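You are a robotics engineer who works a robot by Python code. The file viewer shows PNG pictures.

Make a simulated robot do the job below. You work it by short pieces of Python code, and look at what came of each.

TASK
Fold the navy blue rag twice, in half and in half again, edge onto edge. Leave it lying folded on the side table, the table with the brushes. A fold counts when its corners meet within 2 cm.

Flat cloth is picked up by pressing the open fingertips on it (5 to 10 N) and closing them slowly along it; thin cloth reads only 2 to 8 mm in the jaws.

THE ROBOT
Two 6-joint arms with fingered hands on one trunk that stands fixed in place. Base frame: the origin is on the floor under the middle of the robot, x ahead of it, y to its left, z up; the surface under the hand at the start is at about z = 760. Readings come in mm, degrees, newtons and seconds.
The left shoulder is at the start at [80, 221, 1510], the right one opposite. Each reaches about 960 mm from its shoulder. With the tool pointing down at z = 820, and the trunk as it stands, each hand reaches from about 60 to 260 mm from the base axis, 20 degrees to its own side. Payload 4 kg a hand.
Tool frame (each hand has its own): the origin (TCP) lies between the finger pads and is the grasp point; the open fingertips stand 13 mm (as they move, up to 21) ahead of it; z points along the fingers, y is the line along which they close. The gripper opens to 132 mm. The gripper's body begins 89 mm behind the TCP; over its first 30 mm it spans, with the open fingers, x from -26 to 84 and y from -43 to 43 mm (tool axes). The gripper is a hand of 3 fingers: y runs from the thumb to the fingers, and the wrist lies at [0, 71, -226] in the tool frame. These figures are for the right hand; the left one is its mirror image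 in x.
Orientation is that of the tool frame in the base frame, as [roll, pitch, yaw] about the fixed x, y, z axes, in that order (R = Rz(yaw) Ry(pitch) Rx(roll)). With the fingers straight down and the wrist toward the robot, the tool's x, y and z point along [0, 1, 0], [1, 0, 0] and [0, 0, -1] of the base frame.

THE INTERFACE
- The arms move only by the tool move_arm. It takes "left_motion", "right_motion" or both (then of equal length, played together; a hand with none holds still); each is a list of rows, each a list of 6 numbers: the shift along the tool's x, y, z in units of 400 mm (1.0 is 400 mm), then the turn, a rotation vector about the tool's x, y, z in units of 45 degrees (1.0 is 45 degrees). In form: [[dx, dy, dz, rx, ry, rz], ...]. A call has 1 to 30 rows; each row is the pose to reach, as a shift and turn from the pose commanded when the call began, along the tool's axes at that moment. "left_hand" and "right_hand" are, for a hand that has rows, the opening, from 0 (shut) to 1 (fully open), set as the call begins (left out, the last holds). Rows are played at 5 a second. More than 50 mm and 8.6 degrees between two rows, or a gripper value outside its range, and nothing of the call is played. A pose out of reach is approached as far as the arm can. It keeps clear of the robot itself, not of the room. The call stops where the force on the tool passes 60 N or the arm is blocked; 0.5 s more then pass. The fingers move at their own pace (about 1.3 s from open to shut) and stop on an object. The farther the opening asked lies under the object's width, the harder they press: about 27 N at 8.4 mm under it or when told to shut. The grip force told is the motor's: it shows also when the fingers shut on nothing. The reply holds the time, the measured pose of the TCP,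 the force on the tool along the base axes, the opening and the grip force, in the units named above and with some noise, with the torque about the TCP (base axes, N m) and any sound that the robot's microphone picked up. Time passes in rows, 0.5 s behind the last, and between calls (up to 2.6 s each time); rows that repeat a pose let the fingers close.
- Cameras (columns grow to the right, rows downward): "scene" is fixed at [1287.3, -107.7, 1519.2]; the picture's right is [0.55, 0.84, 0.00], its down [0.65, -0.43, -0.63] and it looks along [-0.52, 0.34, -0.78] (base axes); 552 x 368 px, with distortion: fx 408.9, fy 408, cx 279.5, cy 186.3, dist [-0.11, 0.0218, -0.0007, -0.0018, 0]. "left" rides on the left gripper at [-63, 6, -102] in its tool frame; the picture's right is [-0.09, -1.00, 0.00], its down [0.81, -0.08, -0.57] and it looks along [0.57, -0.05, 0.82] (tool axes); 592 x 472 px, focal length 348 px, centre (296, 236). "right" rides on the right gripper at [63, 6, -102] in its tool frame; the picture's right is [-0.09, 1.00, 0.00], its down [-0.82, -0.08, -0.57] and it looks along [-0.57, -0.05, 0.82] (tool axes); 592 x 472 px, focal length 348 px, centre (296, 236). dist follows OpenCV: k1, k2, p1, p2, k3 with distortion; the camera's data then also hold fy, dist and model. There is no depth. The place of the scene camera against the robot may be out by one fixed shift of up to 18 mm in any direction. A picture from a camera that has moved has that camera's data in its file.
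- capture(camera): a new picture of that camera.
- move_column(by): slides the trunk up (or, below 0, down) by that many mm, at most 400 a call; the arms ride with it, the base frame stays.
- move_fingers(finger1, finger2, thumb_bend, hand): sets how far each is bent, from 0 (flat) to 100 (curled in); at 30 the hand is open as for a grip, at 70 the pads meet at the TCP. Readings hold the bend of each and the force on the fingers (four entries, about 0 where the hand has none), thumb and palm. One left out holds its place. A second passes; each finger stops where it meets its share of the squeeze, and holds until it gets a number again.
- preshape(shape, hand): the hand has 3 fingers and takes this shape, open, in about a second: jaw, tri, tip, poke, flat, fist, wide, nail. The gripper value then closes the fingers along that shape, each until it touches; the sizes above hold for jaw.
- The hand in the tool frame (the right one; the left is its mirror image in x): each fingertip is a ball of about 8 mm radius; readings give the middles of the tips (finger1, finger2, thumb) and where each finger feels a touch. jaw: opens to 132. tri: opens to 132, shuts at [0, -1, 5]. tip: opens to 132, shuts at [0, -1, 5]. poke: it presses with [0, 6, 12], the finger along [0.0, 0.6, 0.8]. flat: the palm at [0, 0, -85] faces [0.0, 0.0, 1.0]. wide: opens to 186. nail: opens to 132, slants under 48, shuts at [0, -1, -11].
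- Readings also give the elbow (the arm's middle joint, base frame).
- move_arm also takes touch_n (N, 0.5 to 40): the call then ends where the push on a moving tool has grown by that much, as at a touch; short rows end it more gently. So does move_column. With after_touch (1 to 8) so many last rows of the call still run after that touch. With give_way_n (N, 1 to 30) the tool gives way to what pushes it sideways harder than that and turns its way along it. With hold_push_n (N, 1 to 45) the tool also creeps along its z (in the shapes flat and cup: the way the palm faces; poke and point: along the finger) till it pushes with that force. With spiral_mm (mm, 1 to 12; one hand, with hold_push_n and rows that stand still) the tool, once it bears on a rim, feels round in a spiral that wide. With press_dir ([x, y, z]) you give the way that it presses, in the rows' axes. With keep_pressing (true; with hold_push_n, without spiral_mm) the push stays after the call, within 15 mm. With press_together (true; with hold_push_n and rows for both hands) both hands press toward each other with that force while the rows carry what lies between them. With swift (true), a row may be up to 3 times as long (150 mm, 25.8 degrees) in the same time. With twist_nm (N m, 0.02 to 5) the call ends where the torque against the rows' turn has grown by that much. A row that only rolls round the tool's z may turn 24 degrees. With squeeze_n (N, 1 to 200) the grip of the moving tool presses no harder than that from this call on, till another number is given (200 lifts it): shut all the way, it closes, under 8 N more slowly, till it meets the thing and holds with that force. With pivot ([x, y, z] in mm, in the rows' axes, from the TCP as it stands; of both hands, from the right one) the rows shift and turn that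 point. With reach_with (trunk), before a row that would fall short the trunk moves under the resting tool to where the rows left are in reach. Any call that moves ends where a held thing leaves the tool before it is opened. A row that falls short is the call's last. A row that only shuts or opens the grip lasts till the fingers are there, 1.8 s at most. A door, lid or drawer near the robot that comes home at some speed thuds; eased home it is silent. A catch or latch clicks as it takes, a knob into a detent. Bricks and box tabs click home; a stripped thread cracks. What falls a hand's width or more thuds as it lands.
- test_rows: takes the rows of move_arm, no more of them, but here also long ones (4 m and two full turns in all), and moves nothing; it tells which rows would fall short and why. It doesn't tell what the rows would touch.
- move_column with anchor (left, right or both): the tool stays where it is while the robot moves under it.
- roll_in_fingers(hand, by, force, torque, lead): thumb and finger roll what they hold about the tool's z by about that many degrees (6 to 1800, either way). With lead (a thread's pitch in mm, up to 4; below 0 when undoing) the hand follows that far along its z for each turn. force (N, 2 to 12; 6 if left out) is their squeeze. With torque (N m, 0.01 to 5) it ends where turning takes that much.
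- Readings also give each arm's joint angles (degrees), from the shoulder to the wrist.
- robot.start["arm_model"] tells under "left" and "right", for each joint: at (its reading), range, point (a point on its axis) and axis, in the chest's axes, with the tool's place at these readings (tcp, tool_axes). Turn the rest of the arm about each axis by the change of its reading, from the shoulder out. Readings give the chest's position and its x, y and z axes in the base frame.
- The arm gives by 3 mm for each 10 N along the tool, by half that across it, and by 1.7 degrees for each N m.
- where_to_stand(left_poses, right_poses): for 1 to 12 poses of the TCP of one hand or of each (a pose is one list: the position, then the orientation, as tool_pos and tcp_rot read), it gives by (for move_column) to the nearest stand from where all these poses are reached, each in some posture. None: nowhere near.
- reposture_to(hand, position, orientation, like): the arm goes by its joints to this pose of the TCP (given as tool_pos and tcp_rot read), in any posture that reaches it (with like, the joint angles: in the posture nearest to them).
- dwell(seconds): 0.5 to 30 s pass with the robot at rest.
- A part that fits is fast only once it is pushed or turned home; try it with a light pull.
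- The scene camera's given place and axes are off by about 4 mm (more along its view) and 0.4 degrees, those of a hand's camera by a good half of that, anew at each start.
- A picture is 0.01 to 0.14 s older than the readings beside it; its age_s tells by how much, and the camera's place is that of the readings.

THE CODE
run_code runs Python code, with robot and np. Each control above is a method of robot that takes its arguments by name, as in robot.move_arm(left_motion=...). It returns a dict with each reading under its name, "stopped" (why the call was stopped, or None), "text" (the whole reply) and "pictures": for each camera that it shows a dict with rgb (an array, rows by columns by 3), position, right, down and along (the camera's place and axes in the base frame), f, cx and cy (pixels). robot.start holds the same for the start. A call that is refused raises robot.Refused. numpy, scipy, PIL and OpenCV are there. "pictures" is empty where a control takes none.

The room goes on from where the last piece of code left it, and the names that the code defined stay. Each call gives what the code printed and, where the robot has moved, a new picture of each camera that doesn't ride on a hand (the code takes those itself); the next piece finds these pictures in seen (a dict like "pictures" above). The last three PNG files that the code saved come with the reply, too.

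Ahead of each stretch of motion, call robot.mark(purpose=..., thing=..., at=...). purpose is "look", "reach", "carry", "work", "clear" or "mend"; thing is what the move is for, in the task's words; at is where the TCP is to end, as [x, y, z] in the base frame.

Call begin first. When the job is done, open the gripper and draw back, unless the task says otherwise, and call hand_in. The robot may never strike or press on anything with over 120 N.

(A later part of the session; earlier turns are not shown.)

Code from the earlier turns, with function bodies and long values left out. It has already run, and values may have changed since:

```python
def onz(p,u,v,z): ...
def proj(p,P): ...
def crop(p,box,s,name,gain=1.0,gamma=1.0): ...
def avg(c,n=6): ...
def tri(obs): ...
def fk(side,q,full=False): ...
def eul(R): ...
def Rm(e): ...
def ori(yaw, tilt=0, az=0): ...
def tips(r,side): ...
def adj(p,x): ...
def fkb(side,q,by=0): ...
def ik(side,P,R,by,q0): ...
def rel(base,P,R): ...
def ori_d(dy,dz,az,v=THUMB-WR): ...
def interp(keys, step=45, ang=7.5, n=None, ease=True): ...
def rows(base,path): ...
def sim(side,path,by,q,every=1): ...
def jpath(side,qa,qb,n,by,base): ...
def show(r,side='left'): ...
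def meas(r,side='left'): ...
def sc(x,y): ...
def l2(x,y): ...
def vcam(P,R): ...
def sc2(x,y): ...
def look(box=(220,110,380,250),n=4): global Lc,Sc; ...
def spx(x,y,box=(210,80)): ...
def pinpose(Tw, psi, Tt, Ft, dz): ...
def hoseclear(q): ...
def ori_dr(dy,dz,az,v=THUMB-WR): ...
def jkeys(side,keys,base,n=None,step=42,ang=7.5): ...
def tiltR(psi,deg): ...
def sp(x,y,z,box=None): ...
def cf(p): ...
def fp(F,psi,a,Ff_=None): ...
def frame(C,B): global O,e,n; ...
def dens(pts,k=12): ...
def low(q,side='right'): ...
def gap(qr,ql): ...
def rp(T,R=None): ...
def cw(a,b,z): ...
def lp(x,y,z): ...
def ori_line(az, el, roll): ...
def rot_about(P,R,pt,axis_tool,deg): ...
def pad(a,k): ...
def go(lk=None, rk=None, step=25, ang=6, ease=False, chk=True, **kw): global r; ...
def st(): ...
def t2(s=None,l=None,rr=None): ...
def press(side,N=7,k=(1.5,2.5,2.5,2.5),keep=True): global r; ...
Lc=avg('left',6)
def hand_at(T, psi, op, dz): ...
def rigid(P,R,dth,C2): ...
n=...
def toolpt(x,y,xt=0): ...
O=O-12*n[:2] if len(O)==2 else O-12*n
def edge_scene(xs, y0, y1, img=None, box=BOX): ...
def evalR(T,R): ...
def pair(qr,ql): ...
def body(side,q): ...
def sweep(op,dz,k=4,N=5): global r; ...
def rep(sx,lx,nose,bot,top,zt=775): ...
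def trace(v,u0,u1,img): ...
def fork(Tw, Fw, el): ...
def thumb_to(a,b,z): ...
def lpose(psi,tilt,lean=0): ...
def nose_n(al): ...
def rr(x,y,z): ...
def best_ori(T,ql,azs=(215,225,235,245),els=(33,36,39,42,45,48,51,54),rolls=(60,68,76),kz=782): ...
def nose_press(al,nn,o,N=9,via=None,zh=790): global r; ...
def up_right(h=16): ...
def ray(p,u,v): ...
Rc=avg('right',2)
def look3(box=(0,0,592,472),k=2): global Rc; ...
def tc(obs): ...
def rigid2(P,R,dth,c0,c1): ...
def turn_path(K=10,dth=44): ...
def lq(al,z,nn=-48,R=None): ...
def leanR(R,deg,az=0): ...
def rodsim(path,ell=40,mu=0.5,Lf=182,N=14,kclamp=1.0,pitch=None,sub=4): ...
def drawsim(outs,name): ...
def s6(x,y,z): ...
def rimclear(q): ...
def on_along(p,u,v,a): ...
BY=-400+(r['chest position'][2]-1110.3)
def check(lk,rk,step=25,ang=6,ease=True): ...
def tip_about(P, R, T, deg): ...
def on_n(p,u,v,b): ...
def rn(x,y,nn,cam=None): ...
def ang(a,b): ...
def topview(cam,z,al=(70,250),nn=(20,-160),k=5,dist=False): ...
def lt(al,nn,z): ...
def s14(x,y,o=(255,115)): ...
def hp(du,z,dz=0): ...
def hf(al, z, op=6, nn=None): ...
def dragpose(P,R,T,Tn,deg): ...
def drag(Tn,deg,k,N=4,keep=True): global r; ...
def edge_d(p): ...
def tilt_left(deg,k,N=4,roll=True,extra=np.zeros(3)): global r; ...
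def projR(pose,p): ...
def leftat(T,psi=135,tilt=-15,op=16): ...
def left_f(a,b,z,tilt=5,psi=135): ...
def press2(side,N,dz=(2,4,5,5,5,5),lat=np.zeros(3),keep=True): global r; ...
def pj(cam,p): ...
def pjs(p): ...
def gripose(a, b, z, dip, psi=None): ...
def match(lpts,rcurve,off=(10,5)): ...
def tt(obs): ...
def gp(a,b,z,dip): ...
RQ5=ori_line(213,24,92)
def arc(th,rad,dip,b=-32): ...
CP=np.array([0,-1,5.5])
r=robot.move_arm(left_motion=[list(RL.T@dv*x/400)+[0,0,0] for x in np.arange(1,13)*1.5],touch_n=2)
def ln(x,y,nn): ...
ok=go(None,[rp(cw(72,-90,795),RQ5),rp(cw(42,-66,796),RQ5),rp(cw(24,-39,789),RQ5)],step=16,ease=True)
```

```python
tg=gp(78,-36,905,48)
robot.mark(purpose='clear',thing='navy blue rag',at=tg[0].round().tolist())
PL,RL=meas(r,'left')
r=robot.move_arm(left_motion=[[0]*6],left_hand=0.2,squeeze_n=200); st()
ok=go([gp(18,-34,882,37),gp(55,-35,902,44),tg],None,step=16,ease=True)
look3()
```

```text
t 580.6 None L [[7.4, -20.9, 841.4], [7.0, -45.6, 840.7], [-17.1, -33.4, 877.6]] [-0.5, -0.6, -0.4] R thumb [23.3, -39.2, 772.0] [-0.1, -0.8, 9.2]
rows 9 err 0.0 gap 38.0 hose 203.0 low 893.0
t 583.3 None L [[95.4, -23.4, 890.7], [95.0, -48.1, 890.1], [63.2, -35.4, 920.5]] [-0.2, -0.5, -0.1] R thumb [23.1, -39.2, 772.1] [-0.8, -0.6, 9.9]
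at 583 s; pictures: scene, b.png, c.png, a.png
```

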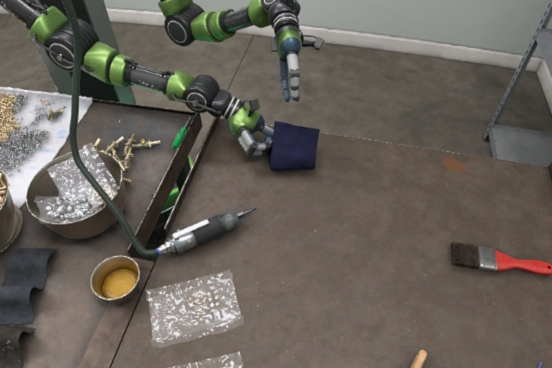

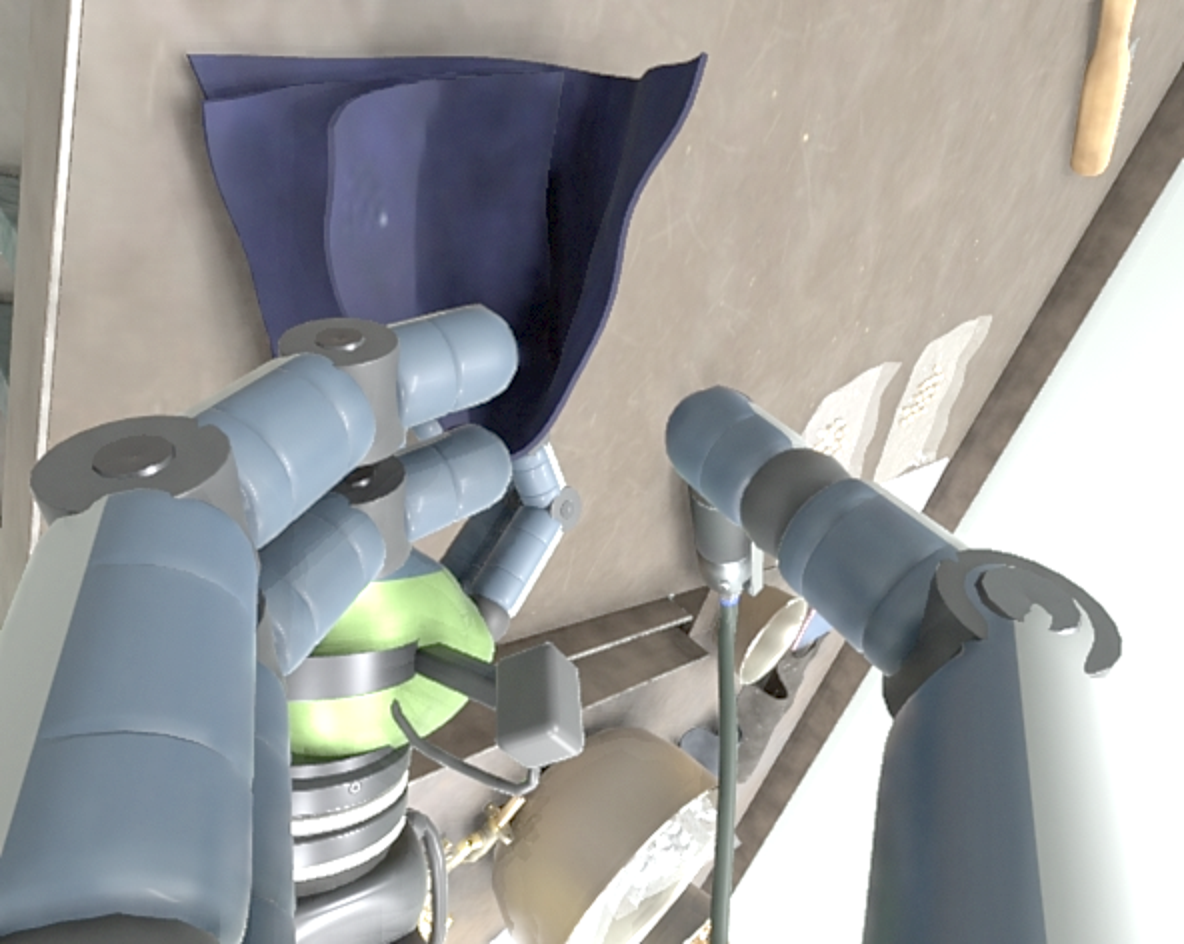

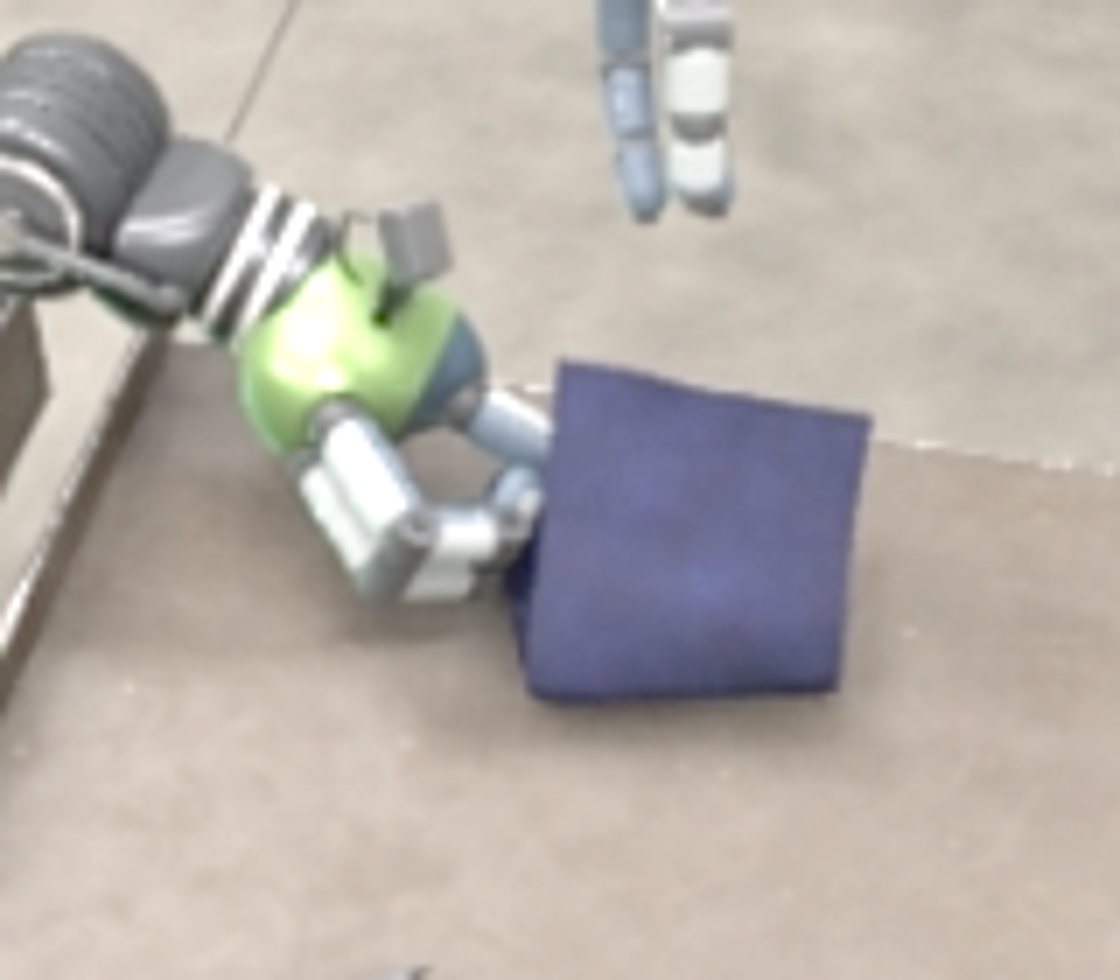

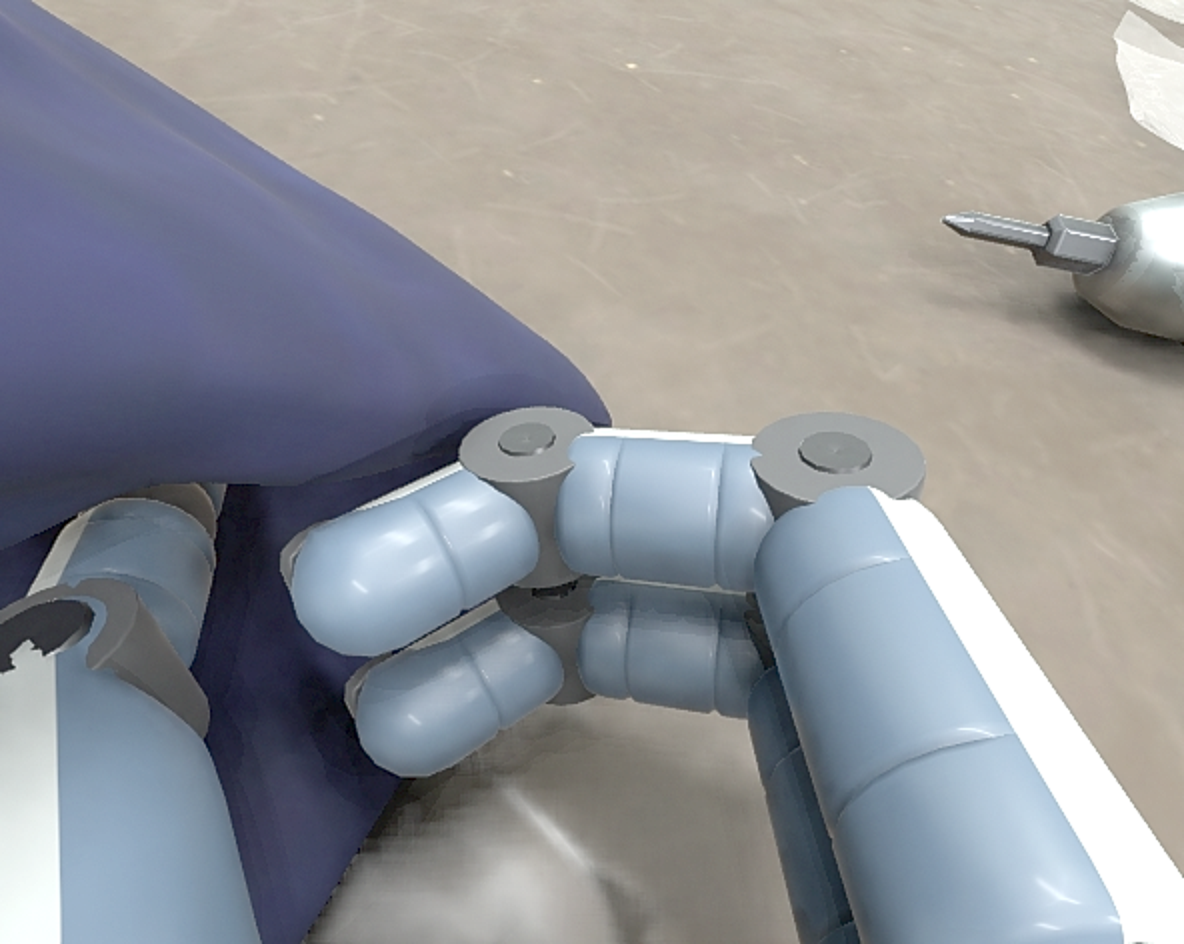

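```python
Lc_a=Lc
print('Lc',cf(Lc['position']))
print('C',t2(l=(704,53),s=(872,416)),'NR',t2(l=(520,455),s=(560,359)),'B',lp(187,54,764),'A',lp(203,101,770))
for p in [(563,72),(450,77),(390,87),(350,100),(332,120),(327,180),(326,240),(340,312)]:
    print(p,[lp(*p,z).tolist() for z in (780,790,800,810,820)])
for p in [(570,66),(610,75),(640,79),(665,66),(690,61)]: print('Cfree',p,[ln(*p,nn).tolist() for nn in (4,8,12)])
crop(Lc,(80,10,370,240),4,'b.png',1.9,0.5)
```

```text
Lc [154.5  27.6 981.4]
C ([8.8, 17.8, 860.1], 0.8) NR ([54.3, -80.8, 855.8], 0.3) B [ 92.7   3.3 764. ] A [ 92.9  -6.2 770. ]
(563, 72) [[-17.0, 2.9, 780.0], [-8.4, 4.1, 790.0], [0.1, 5.3, 800.0], [8.6, 6.5, 810.0], [17.1, 7.8, 820.0]]
(450, 77) [[26.5, 1.0, 780.0], [32.8, 2.4, 790.0], [39.2, 3.7, 800.0], [45.5, 5.0, 810.0], [51.9, 6.3, 820.0]]
(390, 87) [[46.1, -1.6, 780.0], [51.5, -0.1, 790.0], [56.8, 1.3, 800.0], [62.2, 2.8, 810.0], [67.6, 4.2, 820.0]]
(350, 100) [[58.3, -4.7, 780.0], [63.1, -3.1, 790.0], [67.8, -1.5, 800.0], [72.6, 0.1, 810.0], [77.4, 1.7, 820.0]]
(332, 120) [[64.0, -9.5, 780.0], [68.5, -7.7, 790.0], [73.0, -5.8, 800.0], [77.5, -4.0, 810.0], [82.0, -2.2, 820.0]]
(327, 180) [[67.3, -24.8, 780.0], [71.6, -22.2, 790.0], [76.0, -19.6, 800.0], [80.3, -17.0, 810.0], [84.6, -14.3, 820.0]]
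(326, 240) [[69.7, -41.3, 780.0], [73.9, -37.8, 790.0], [78.1, -34.4, 800.0], [82.3, -31.0, 810.0], [86.5, -27.6, 820.0]]
(340, 312) [[68.0, -63.9, 780.0], [72.3, -59.3, 790.0], [76.6, -54.8, 800.0], [80.9, -50.3, 810.0], [85.2, -45.7, 820.0]]
Cfree (570, 66) [[-24.6, 4.0, 774.5], [5.7, 8.0, 809.5], [36.0, 12.0, 844.6]]
Cfree (610, 75) [[-24.8, 4.0, 794.3], [5.5, 8.0, 825.9], [35.9, 12.0, 857.6]]
Cfree (640, 79) [[-30.7, 4.0, 802.2], [0.6, 8.0, 832.5], [32.0, 12.0, 862.8]]
Cfree (665, 66) [[-79.7, 4.0, 767.5], [-40.1, 8.0, 803.7], [-0.5, 12.0, 839.9]]
Cfree (690, 61) [[-117.0, 4.0, 747.8], [-71.1, 8.0, 787.3], [-25.1, 12.0, 826.9]]
at 583 s; pictures: b.png
```

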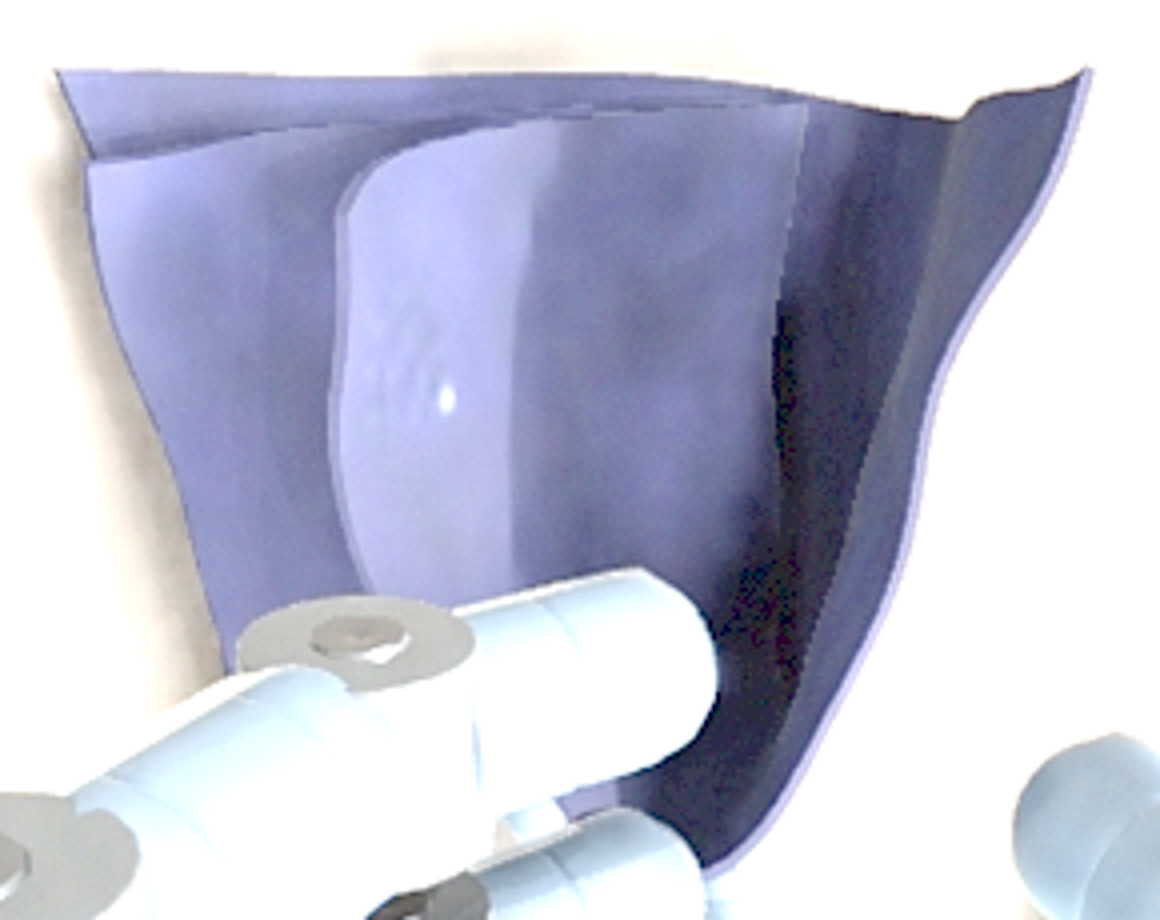

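```python
look3()
st()
```

```text
t 583.3 None L [[95.4, -23.4, 890.7], [95.0, -48.1, 890.1], [63.2, -35.4, 920.5]] [-0.2, -0.5, -0.1] R thumb [23.1, -39.2, 772.1] [-0.8, -0.6, 9.9]
at 583 s; pictures: b.png, c.png, a.png
```

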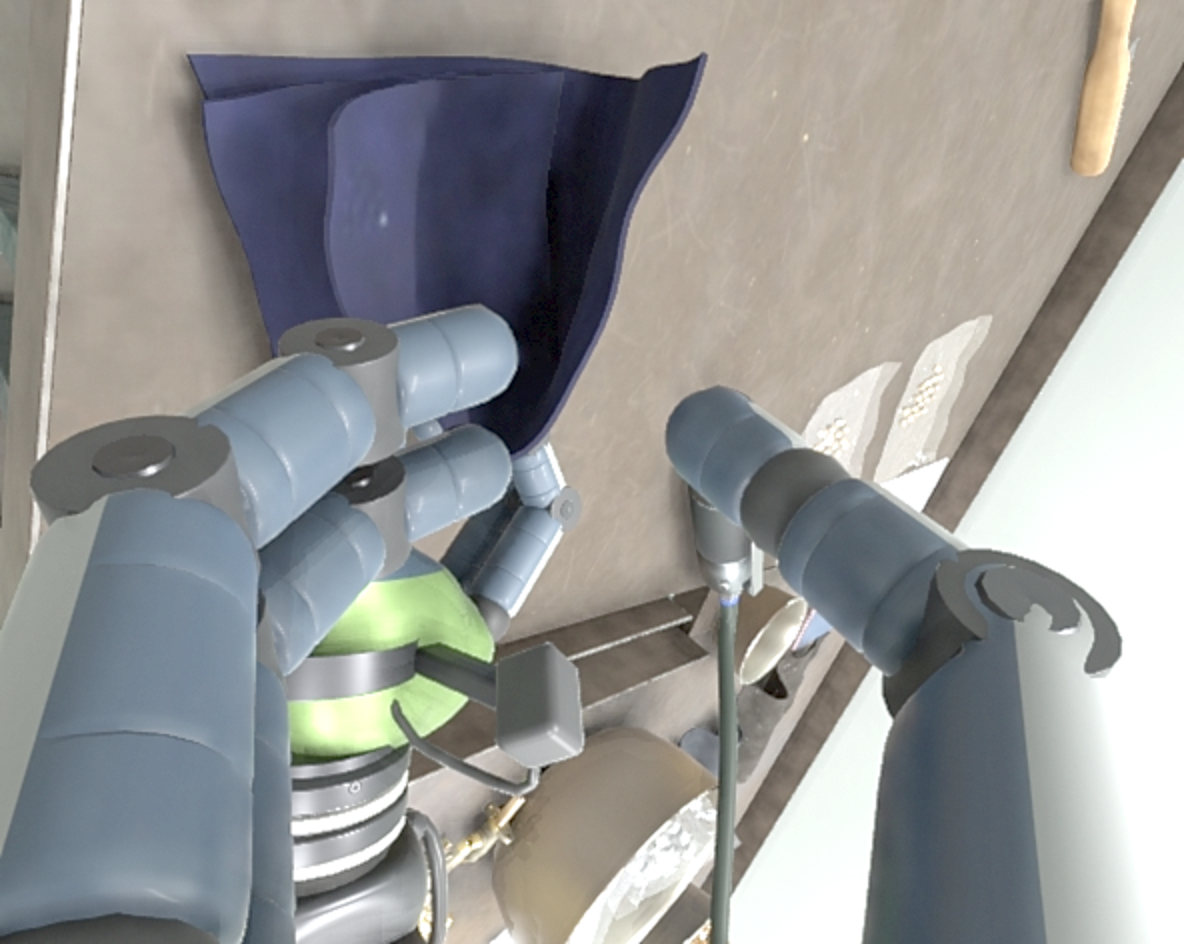

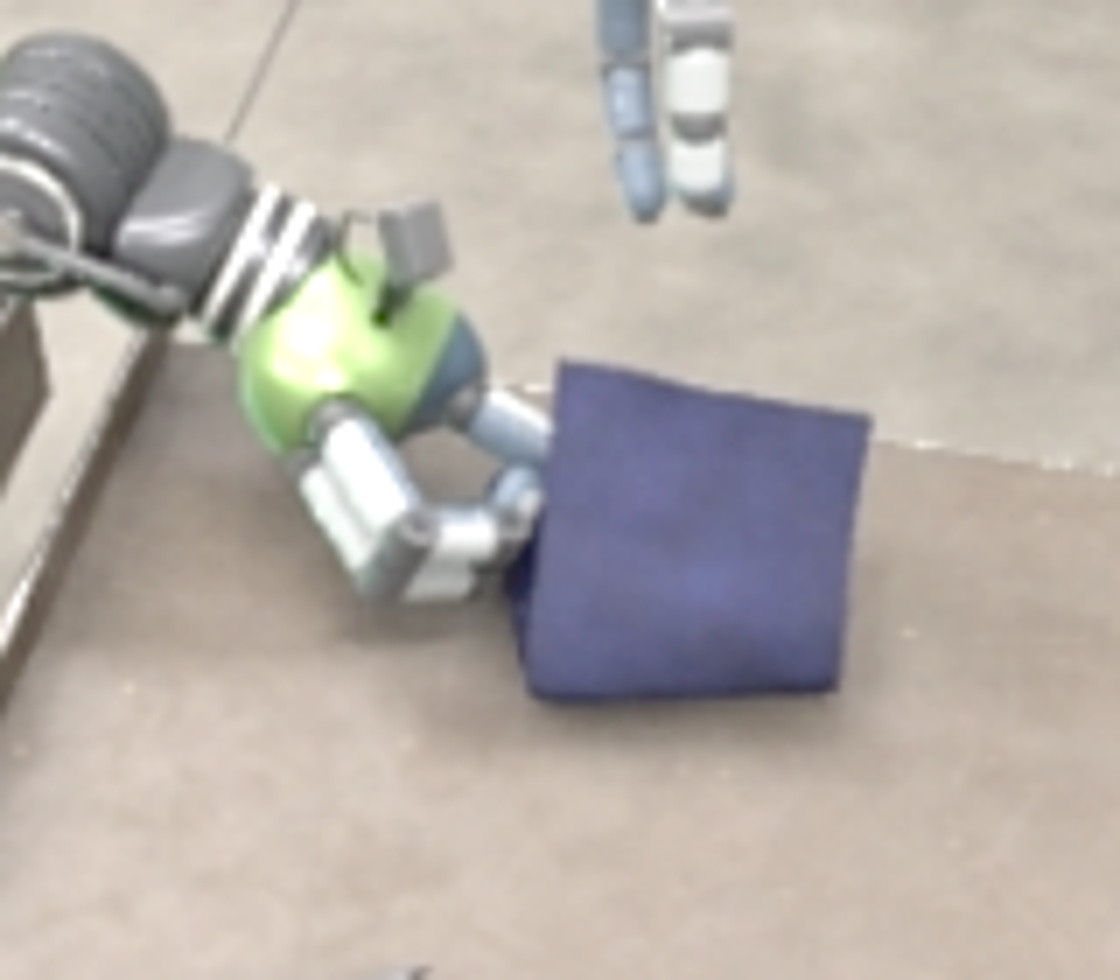

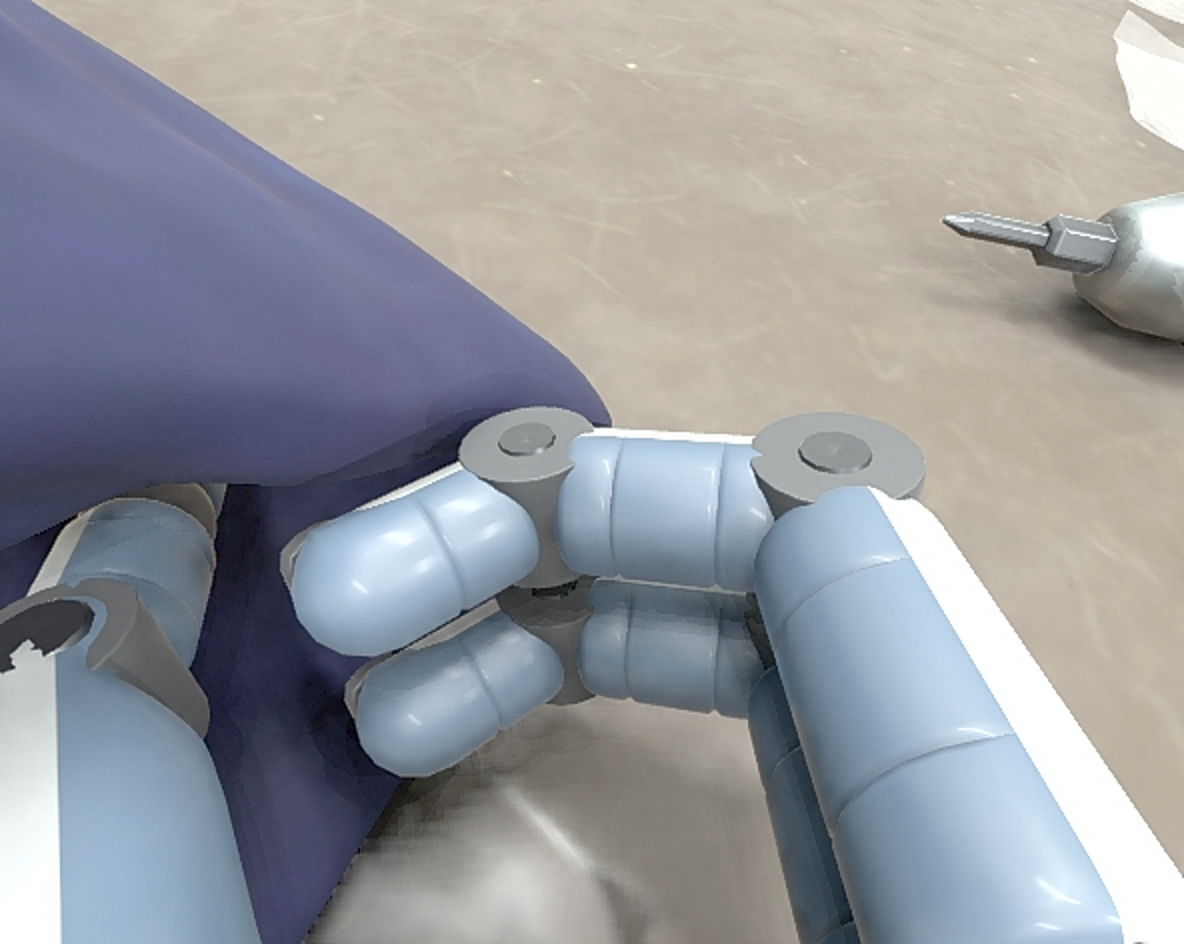

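```python
crop(Lc,(80,10,380,250),4,'b.png',1.6,0.6)
print(cf(Lc['position']))
for p in [(188,55),(203,100),(332,120),(360,92),(420,80),(562,72),(640,78),(703,55)]:
    print(p,[ln(*p,nn).tolist() for nn in (5,0,-5,-10)])
```

```text
[154.5  27.6 981.4]
(188, 55) [[97.2, 5.0, 780.7], [84.6, -0.0, 736.3], [71.9, -5.0, 692.0], [59.3, -10.0, 647.7]]
(203, 100) [[113.0, 5.0, 839.1], [103.8, 0.0, 807.7], [94.6, -5.0, 776.3], [85.5, -10.0, 744.8]]
(332, 120) [[99.4, 5.0, 858.8], [87.2, -0.0, 831.7], [75.0, -5.0, 804.6], [62.9, -10.0, 777.5]]
(360, 92) [[80.7, 5.0, 831.7], [64.3, 0.0, 798.6], [48.0, -5.0, 765.5], [31.7, -10.0, 732.4]]
(420, 80) [[57.1, 5.0, 815.2], [35.6, 0.0, 778.5], [14.1, -5.0, 741.8], [-7.4, -10.0, 705.1]]
(562, 72) [[-1.7, 5.0, 797.5], [-36.2, 0.0, 756.9], [-70.7, -5.0, 716.2], [-105.2, -10.0, 675.6]]
(640, 78) [[-25.0, 5.0, 807.7], [-64.6, -0.0, 769.3], [-104.3, -5.0, 730.9], [-143.9, -10.0, 692.6]]
(703, 55) [[-144.7, 5.0, 731.4], [-210.8, -0.0, 676.2], [-276.9, -5.0, 621.0], [-343.0, -10.0, 565.8]]
at 583 s; pictures: b.png
```

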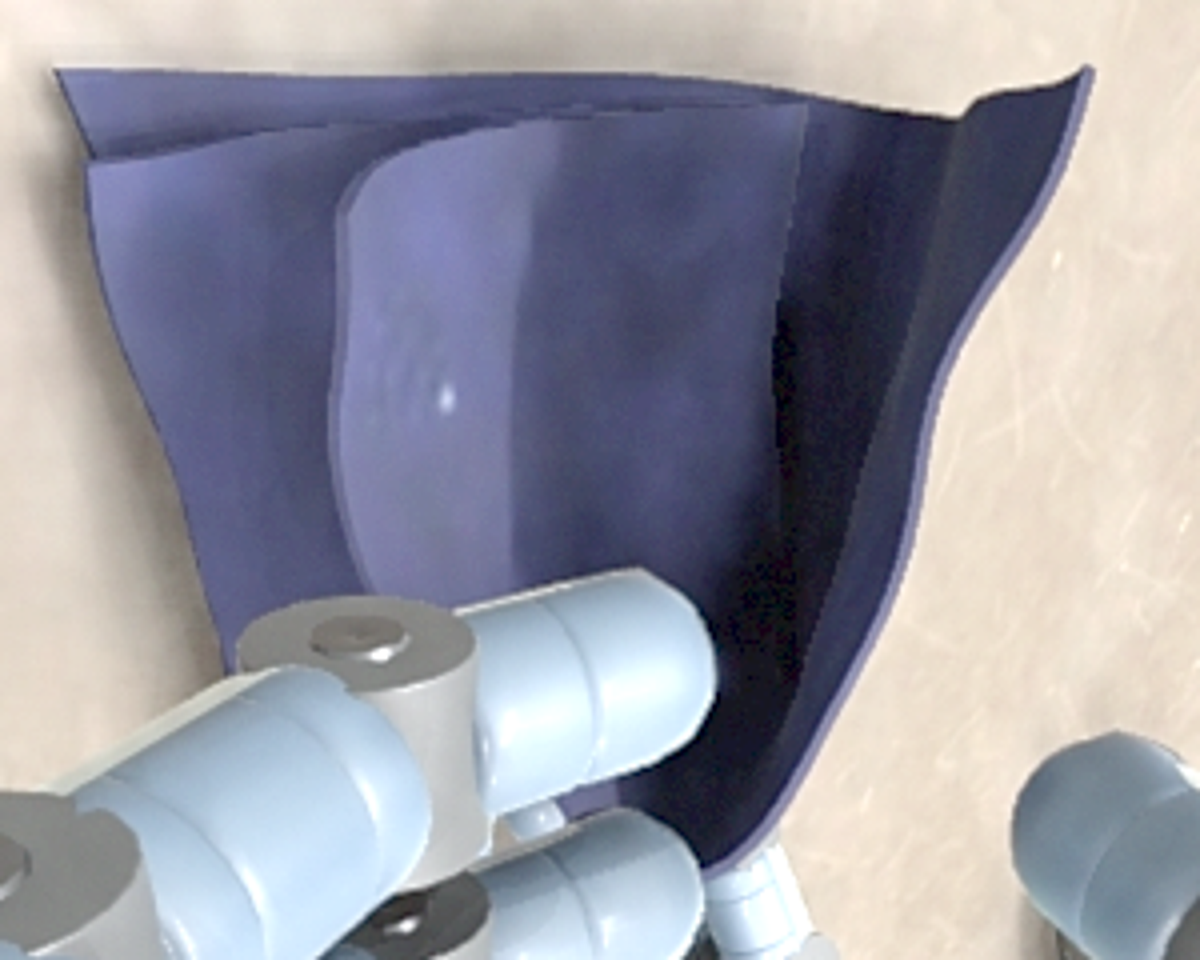

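```python
robot.mark(purpose='mend',thing='navy blue rag',at=gp(104,-34,852,54)[0].round().tolist())
go([gp(98,-35,885,51),gp(104,-34,852,54)],step=22,ease=True,left_hand=0.19)
look3()
```

```text
rows 5 err 0.0 gap 52.0 hose 203.0 low 892.0
t 584.9 None L [[121.2, -21.9, 842.0], [121.1, -46.6, 841.2], [87.0, -33.9, 867.8]] [-1.1, 0.2, 0.9] R thumb [23.4, -39.0, 772.0] [-0.2, 0.1, 9.3]
at 585 s; pictures: scene, b.png, c.png, a.png
```

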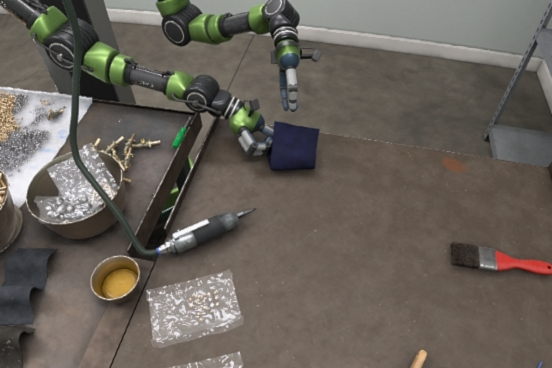

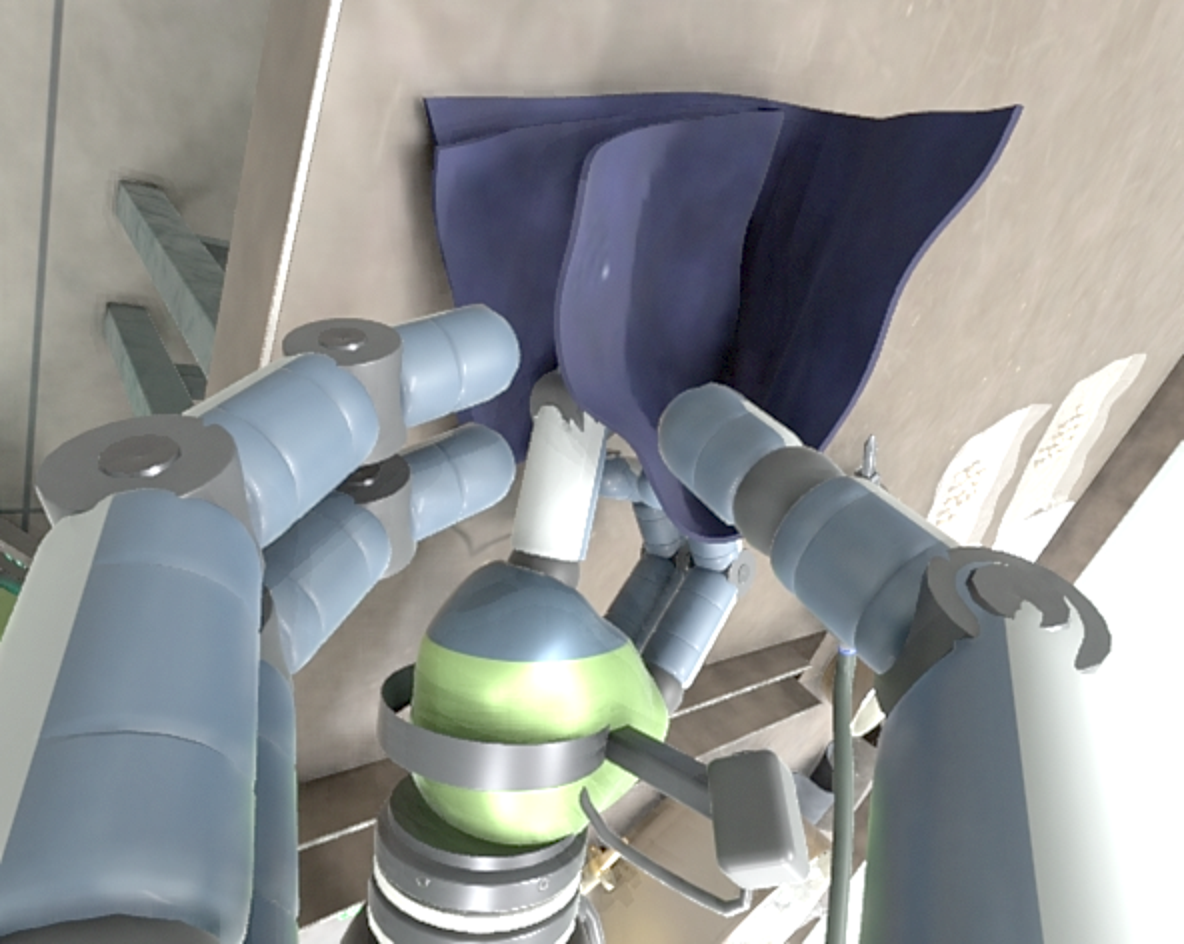

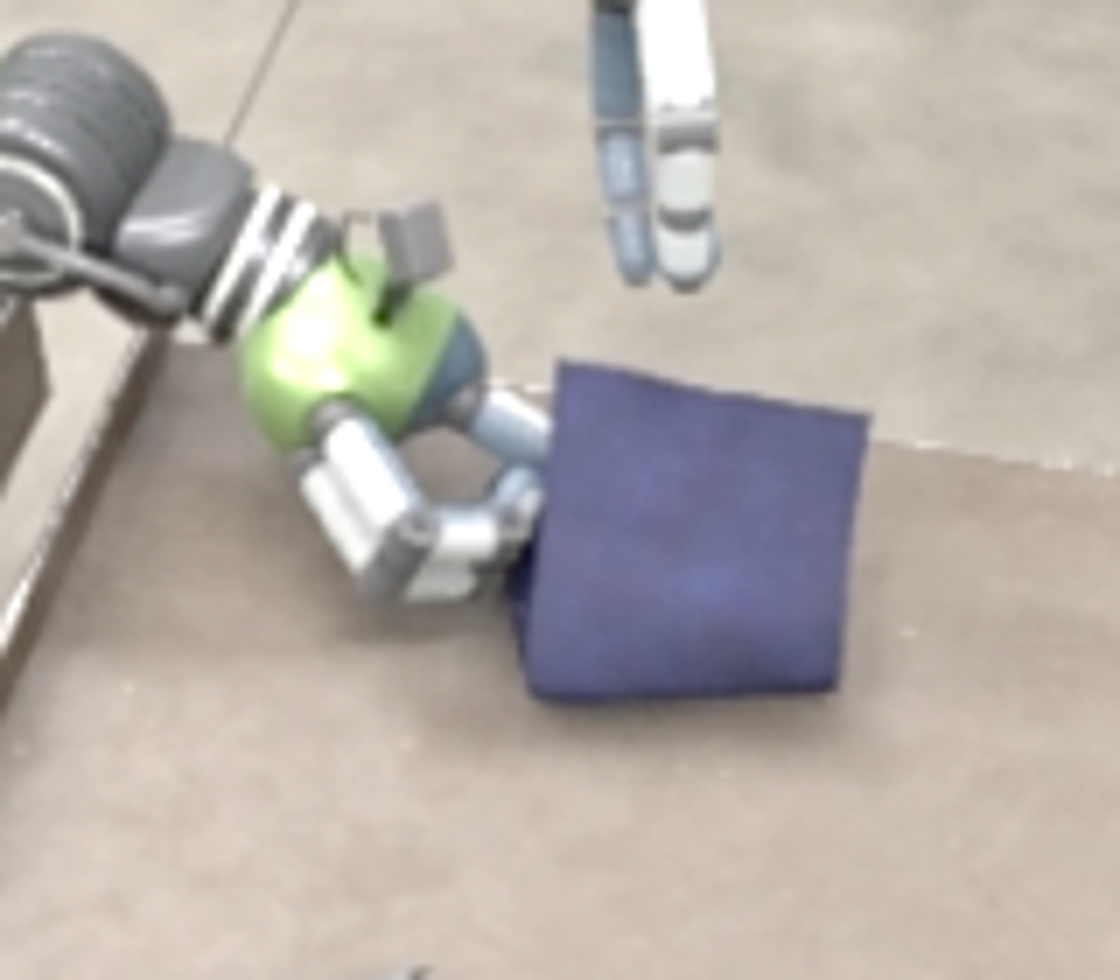

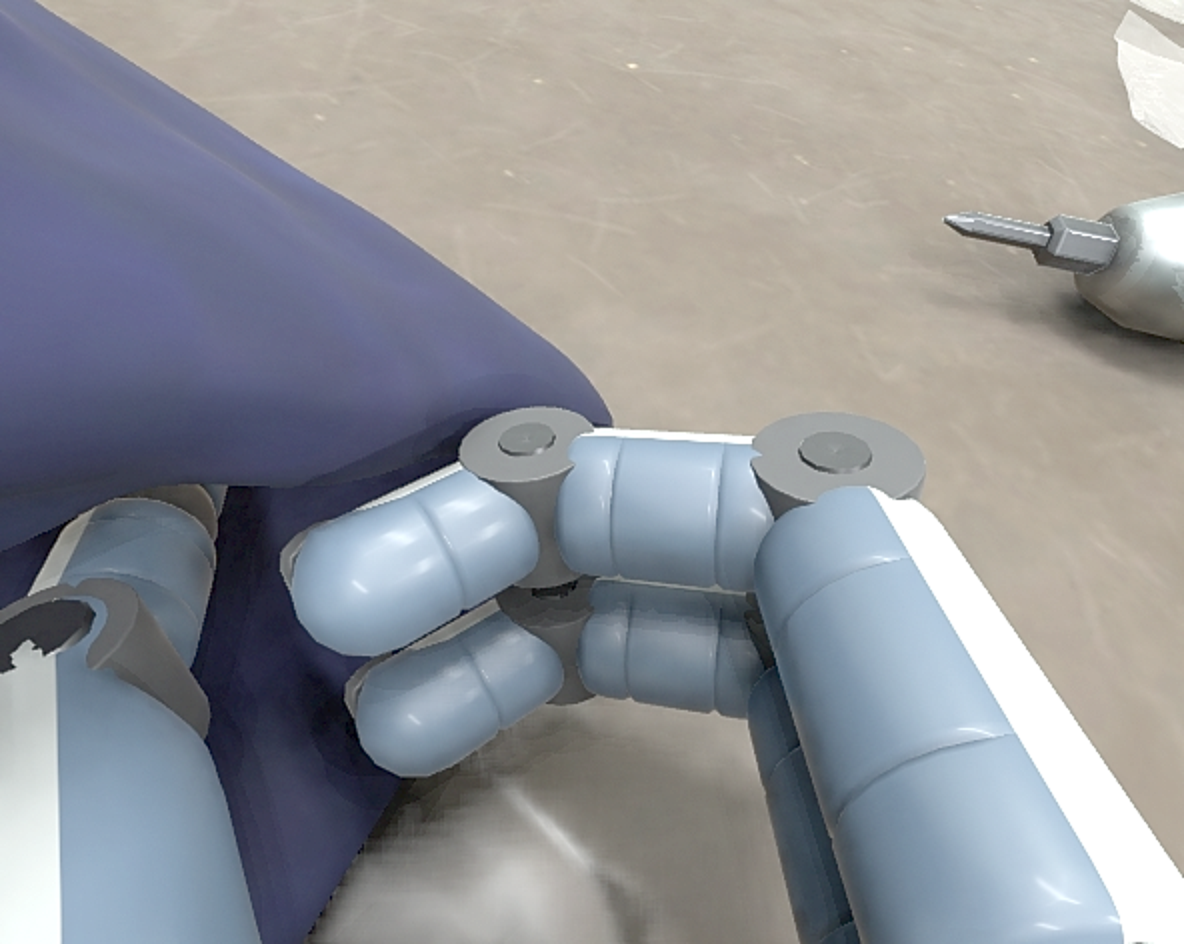

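```python
Lc_b=Lc
crop(Lc,(200,30,400,290),5,'b.png',1.6,0.6)
print('B',tt([(Lc,(425,98)),(Lc_a,(188,55))]))
print('A',tt([(Lc,(434,148)),(Lc_a,(203,100))]))
print('C',tt([(Lc,(1021,105)),(Lc_a,(705,54))]))
print('D',tt([(Lc,(587,157)),(Lc_a,(330,122))]))
print('spot',tt([(Lc,(605,270)),(Lc_a,(382,219))]))
print('inner nose',tt([(Lc,(783,111)),(Lc_a,(562,72))]))
def match2(cam1,pts,cam2,curve):
    rc=np.array(curve,float); s=np.r_[0,np.cumsum(np.linalg.norm(np.diff(rc,axis=0),axis=1))]; ss=np.linspace(0,s[-1],600); rc=np.c_[np.interp(ss,s,rc[:,0]),np.interp(ss,s,rc[:,1])]
    for p in pts:
        best=None
        for z in np.arange(760,870,0.5):
            w=onz(cam1,*l2(*p),z); d=np.linalg.norm(rc-pj(cam2,w),axis=1).min()
            if best is None or d<best[0]: best=(d,cf(w))
        print(p,best[1],round(best[0],1))
match2(Lc_a,[(330,122),(328,160),(327,200),(326,240),(330,280),(340,310)],Lc,[(587,157),(580,190),(570,235),(560,285),(557,330),(561,370),(575,400),(600,422),(630,450),(655,495),(680,530)])
print('kink')
match2(Lc_a,[(438,82),(425,130),(418,170),(416,220),(416,280)],Lc,[(660,128),(648,170),(635,220),(626,290),(623,340),(628,380),(645,420)])
```

```text
B ([92.3, 3.2, 763.4], [0.1, 0.1])
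A ([91.8, -6.8, 766.5], [0.2, 0.2])
C ([8.7, 16.6, 860.1], [0.2, 0.2])
D ([77.2, -2.8, 808.6], [1.8, 1.8])
spot ([60.2, -31.4, 797.2], [0.3, 0.3])
inner nose ([-16.7, 2.5, 779.8], [0.3, 0.3])
(330, 122) [ 76.7  -5.  807. ] 0.3
(328, 160) [ 78.2 -13.2 807. ] 0.4
(327, 200) [ 79.4 -22.5 806.5] 0.5
(326, 240) [ 81.2 -31.8 807.5] 0.3
(330, 280) [ 82.5 -41.2 810. ] 0.1
(340, 310) [ 80.8 -49.7 810. ] 0.1
kink
(438, 82) [ 2.87e+01 -7.00e-01  7.77e+02] 5.8
(425, 130) [ 36.6 -12.5 782. ] 0.2
(418, 170) [ 41.  -22.8 784.5] 0.2
(416, 220) [ 44.7 -36.  788.5] 0.4
(416, 280) [ 49.4 -51.7 795. ] 0.4
at 585 s; pictures: b.png
```

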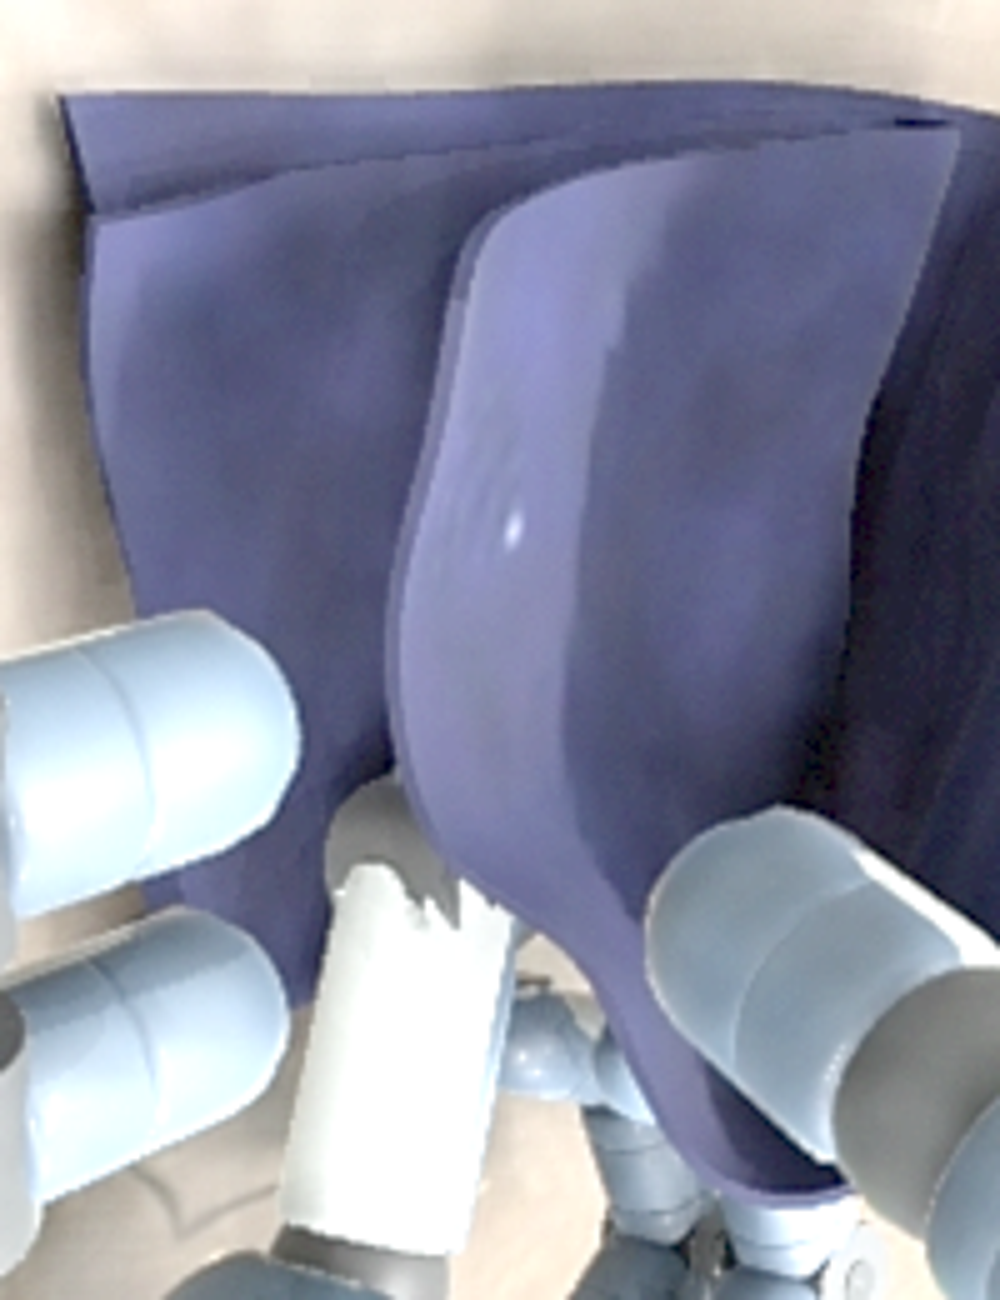

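```python
_=check([gp(90,-31,818,44),gp(67,-30,797,38),gp(55,-30,830,36),gp(20,-31,860,30),gp(-15,-32,868,24),gp(-35,-32,878,20)],None,step=20)
for dip in (15,20,25,30,35):
    ql,e1=ik('left',*gp(-35,-32,880,dip),BY,np.array(r['left_joint angles'])); print(dip,e1,ql.round(),pair(np.array(r['right_joint angles']),ql)[:2],low(ql))
print(robot.start['arm_model']['left'])
```

```text
[106.0, -34.0, 851.0] [25.0, -38.0, 772.0] 0.0 0.0 (50, 'h110') low 894 rim 41 hose 202 kn 784
[102.0, -33.0, 837.0] [25.0, -38.0, 772.0] 0.0 0.0 (41, 'thumb2') low 894 rim 41 hose 202 kn 784
[95.0, -31.0, 821.0] [25.0, -38.0, 772.0] 0.0 0.0 (29, 'thumb2') low 894 rim 41 hose 202 kn 784
[81.0, -30.0, 805.0] [25.0, -38.0, 772.0] 0.0 0.0 (17, 'thumb2') low 894 rim 41 hose 202 kn 784
[70.0, -30.0, 802.0] [25.0, -38.0, 772.0] 0.0 0.0 (11, 'thumb2') low 894 rim 41 hose 202 kn 784
[64.0, -30.0, 822.0] [25.0, -38.0, 772.0] 0.0 0.0 (12, 'thumb2') low 894 rim 41 hose 202 kn 784
[56.0, -30.0, 839.0] [25.0, -38.0, 772.0] 0.0 0.0 (19, 'thumb2') low 894 rim 41 hose 202 kn 784
[42.0, -30.0, 853.0] [25.0, -38.0, 772.0] 0.0 0.0 (29, 'thumb2') low 894 rim 41 hose 202 kn 784
[25.0, -31.0, 862.0] [25.0, -38.0, 772.0] 0.0 0.0 (39, 'thumb2') low 894 rim 41 hose 202 kn 784
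[7.0, -32.0, 866.0] [25.0, -38.0, 772.0] 0.0 0.0 (37, 'thumb2') low 894 rim 41 hose 202 kn 784
[-11.0, -32.0, 870.0] [25.0, -38.0, 772.0] 0.0 0.0 (31, 'cam') low 894 rim 41 hose 202 kn 784
[-24.0, -32.0, 876.0] [25.0, -38.0, 772.0] 0.0 0.0 (30, 'cam') low 894 rim 41 hose 202 kn 784
[-30.0, -32.0, 879.0] [25.0, -38.0, 772.0] 0.0 0.0 (30, 'cam') low 894 rim 41 hose 202 kn 784
15 4.14606783877188e-13 [ 21.  22.   0.  68. 123. -52.  68.] (29, 'cam') 843
20 5.034425431395446e-12 [ 21.  22.   0.  72. 114. -49.  77.] (32, 'cam') 848
25 5.112477411551164e-13 [ 21.  22.   0.  75. 104. -47.  85.] (36, 'cam') 849
30 1.3096019795856192e-11 [ 21.  23.   0.  78.  94. -46.  95.] (40, 'cam') 851
35 2.0163916343385337e-13 [ 20.  24.   0.  79.  84. -46. 103.] (45, 'cam') 854
{'at': [17.38, 36.19, 0.0, 41.35, -12.27, -115.56, -18.87], 'range': [[-107.0, 107.0], [-66.0, 124.0], [0.0, 0.0], [2.0, 147.0], [-164.0, 164.0], [-115.0, 115.0], [-172.0, 172.0]], 'point': [[73.9, 219.6, 104.2], [74.3, 219.7, 0.6], [138.0, 239.6, -89.9], [315.9, 295.2, -278.7], [410.3, 324.7, -339.0], [627.2, 392.6, -388.3], [582.5, 392.7, -442.2]], 'axis': [[-0.0038, -0.0008, 1.0], [0.2988, -0.9543, 0.0004], [0.0, 0.0, 0.0], [0.2988, -0.9543, 0.0004], [-0.9326, -0.2919, 0.2121], [0.249, -0.9461, -0.2073], [0.6379, -0.0008, 0.7701]], 'slides': [False, False, False, False, False, False, False], 'tcp': [557.9, 392.8, -614.3], 'tool_axes': [[0.0001, 1.0, 0.001], [1.0, -0.0001, 0.0063], [0.0063, 0.001, -1.0]]}
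at 585 s; pictures: none, as the robot has not moved
```

```python
robot.mark(purpose='mend',thing='navy blue rag',at=gp(66,-27,798,42)[0].round().tolist())
go([gp(90,-29,821,46),gp(66,-27,798,42)],step=16,ease=True)
look3()
print(cf(meas(r,'left')[0]+meas(r,'left')[1]@CP))
```

```text
rows 7 err 0.0 gap 15.0 hose 203.0 low 893.0
t 586.8 None L [[81.2, -15.5, 781.8], [80.7, -39.2, 782.1], [53.1, -27.4, 814.1]] [-0.7, -0.3, -0.2] R thumb [23.3, -39.1, 772.0] [0.3, -1.3, 9.7]
[ 66.  -27.8 797.4]
at 587 s; pictures: scene, b.png, c.png, a.png
```

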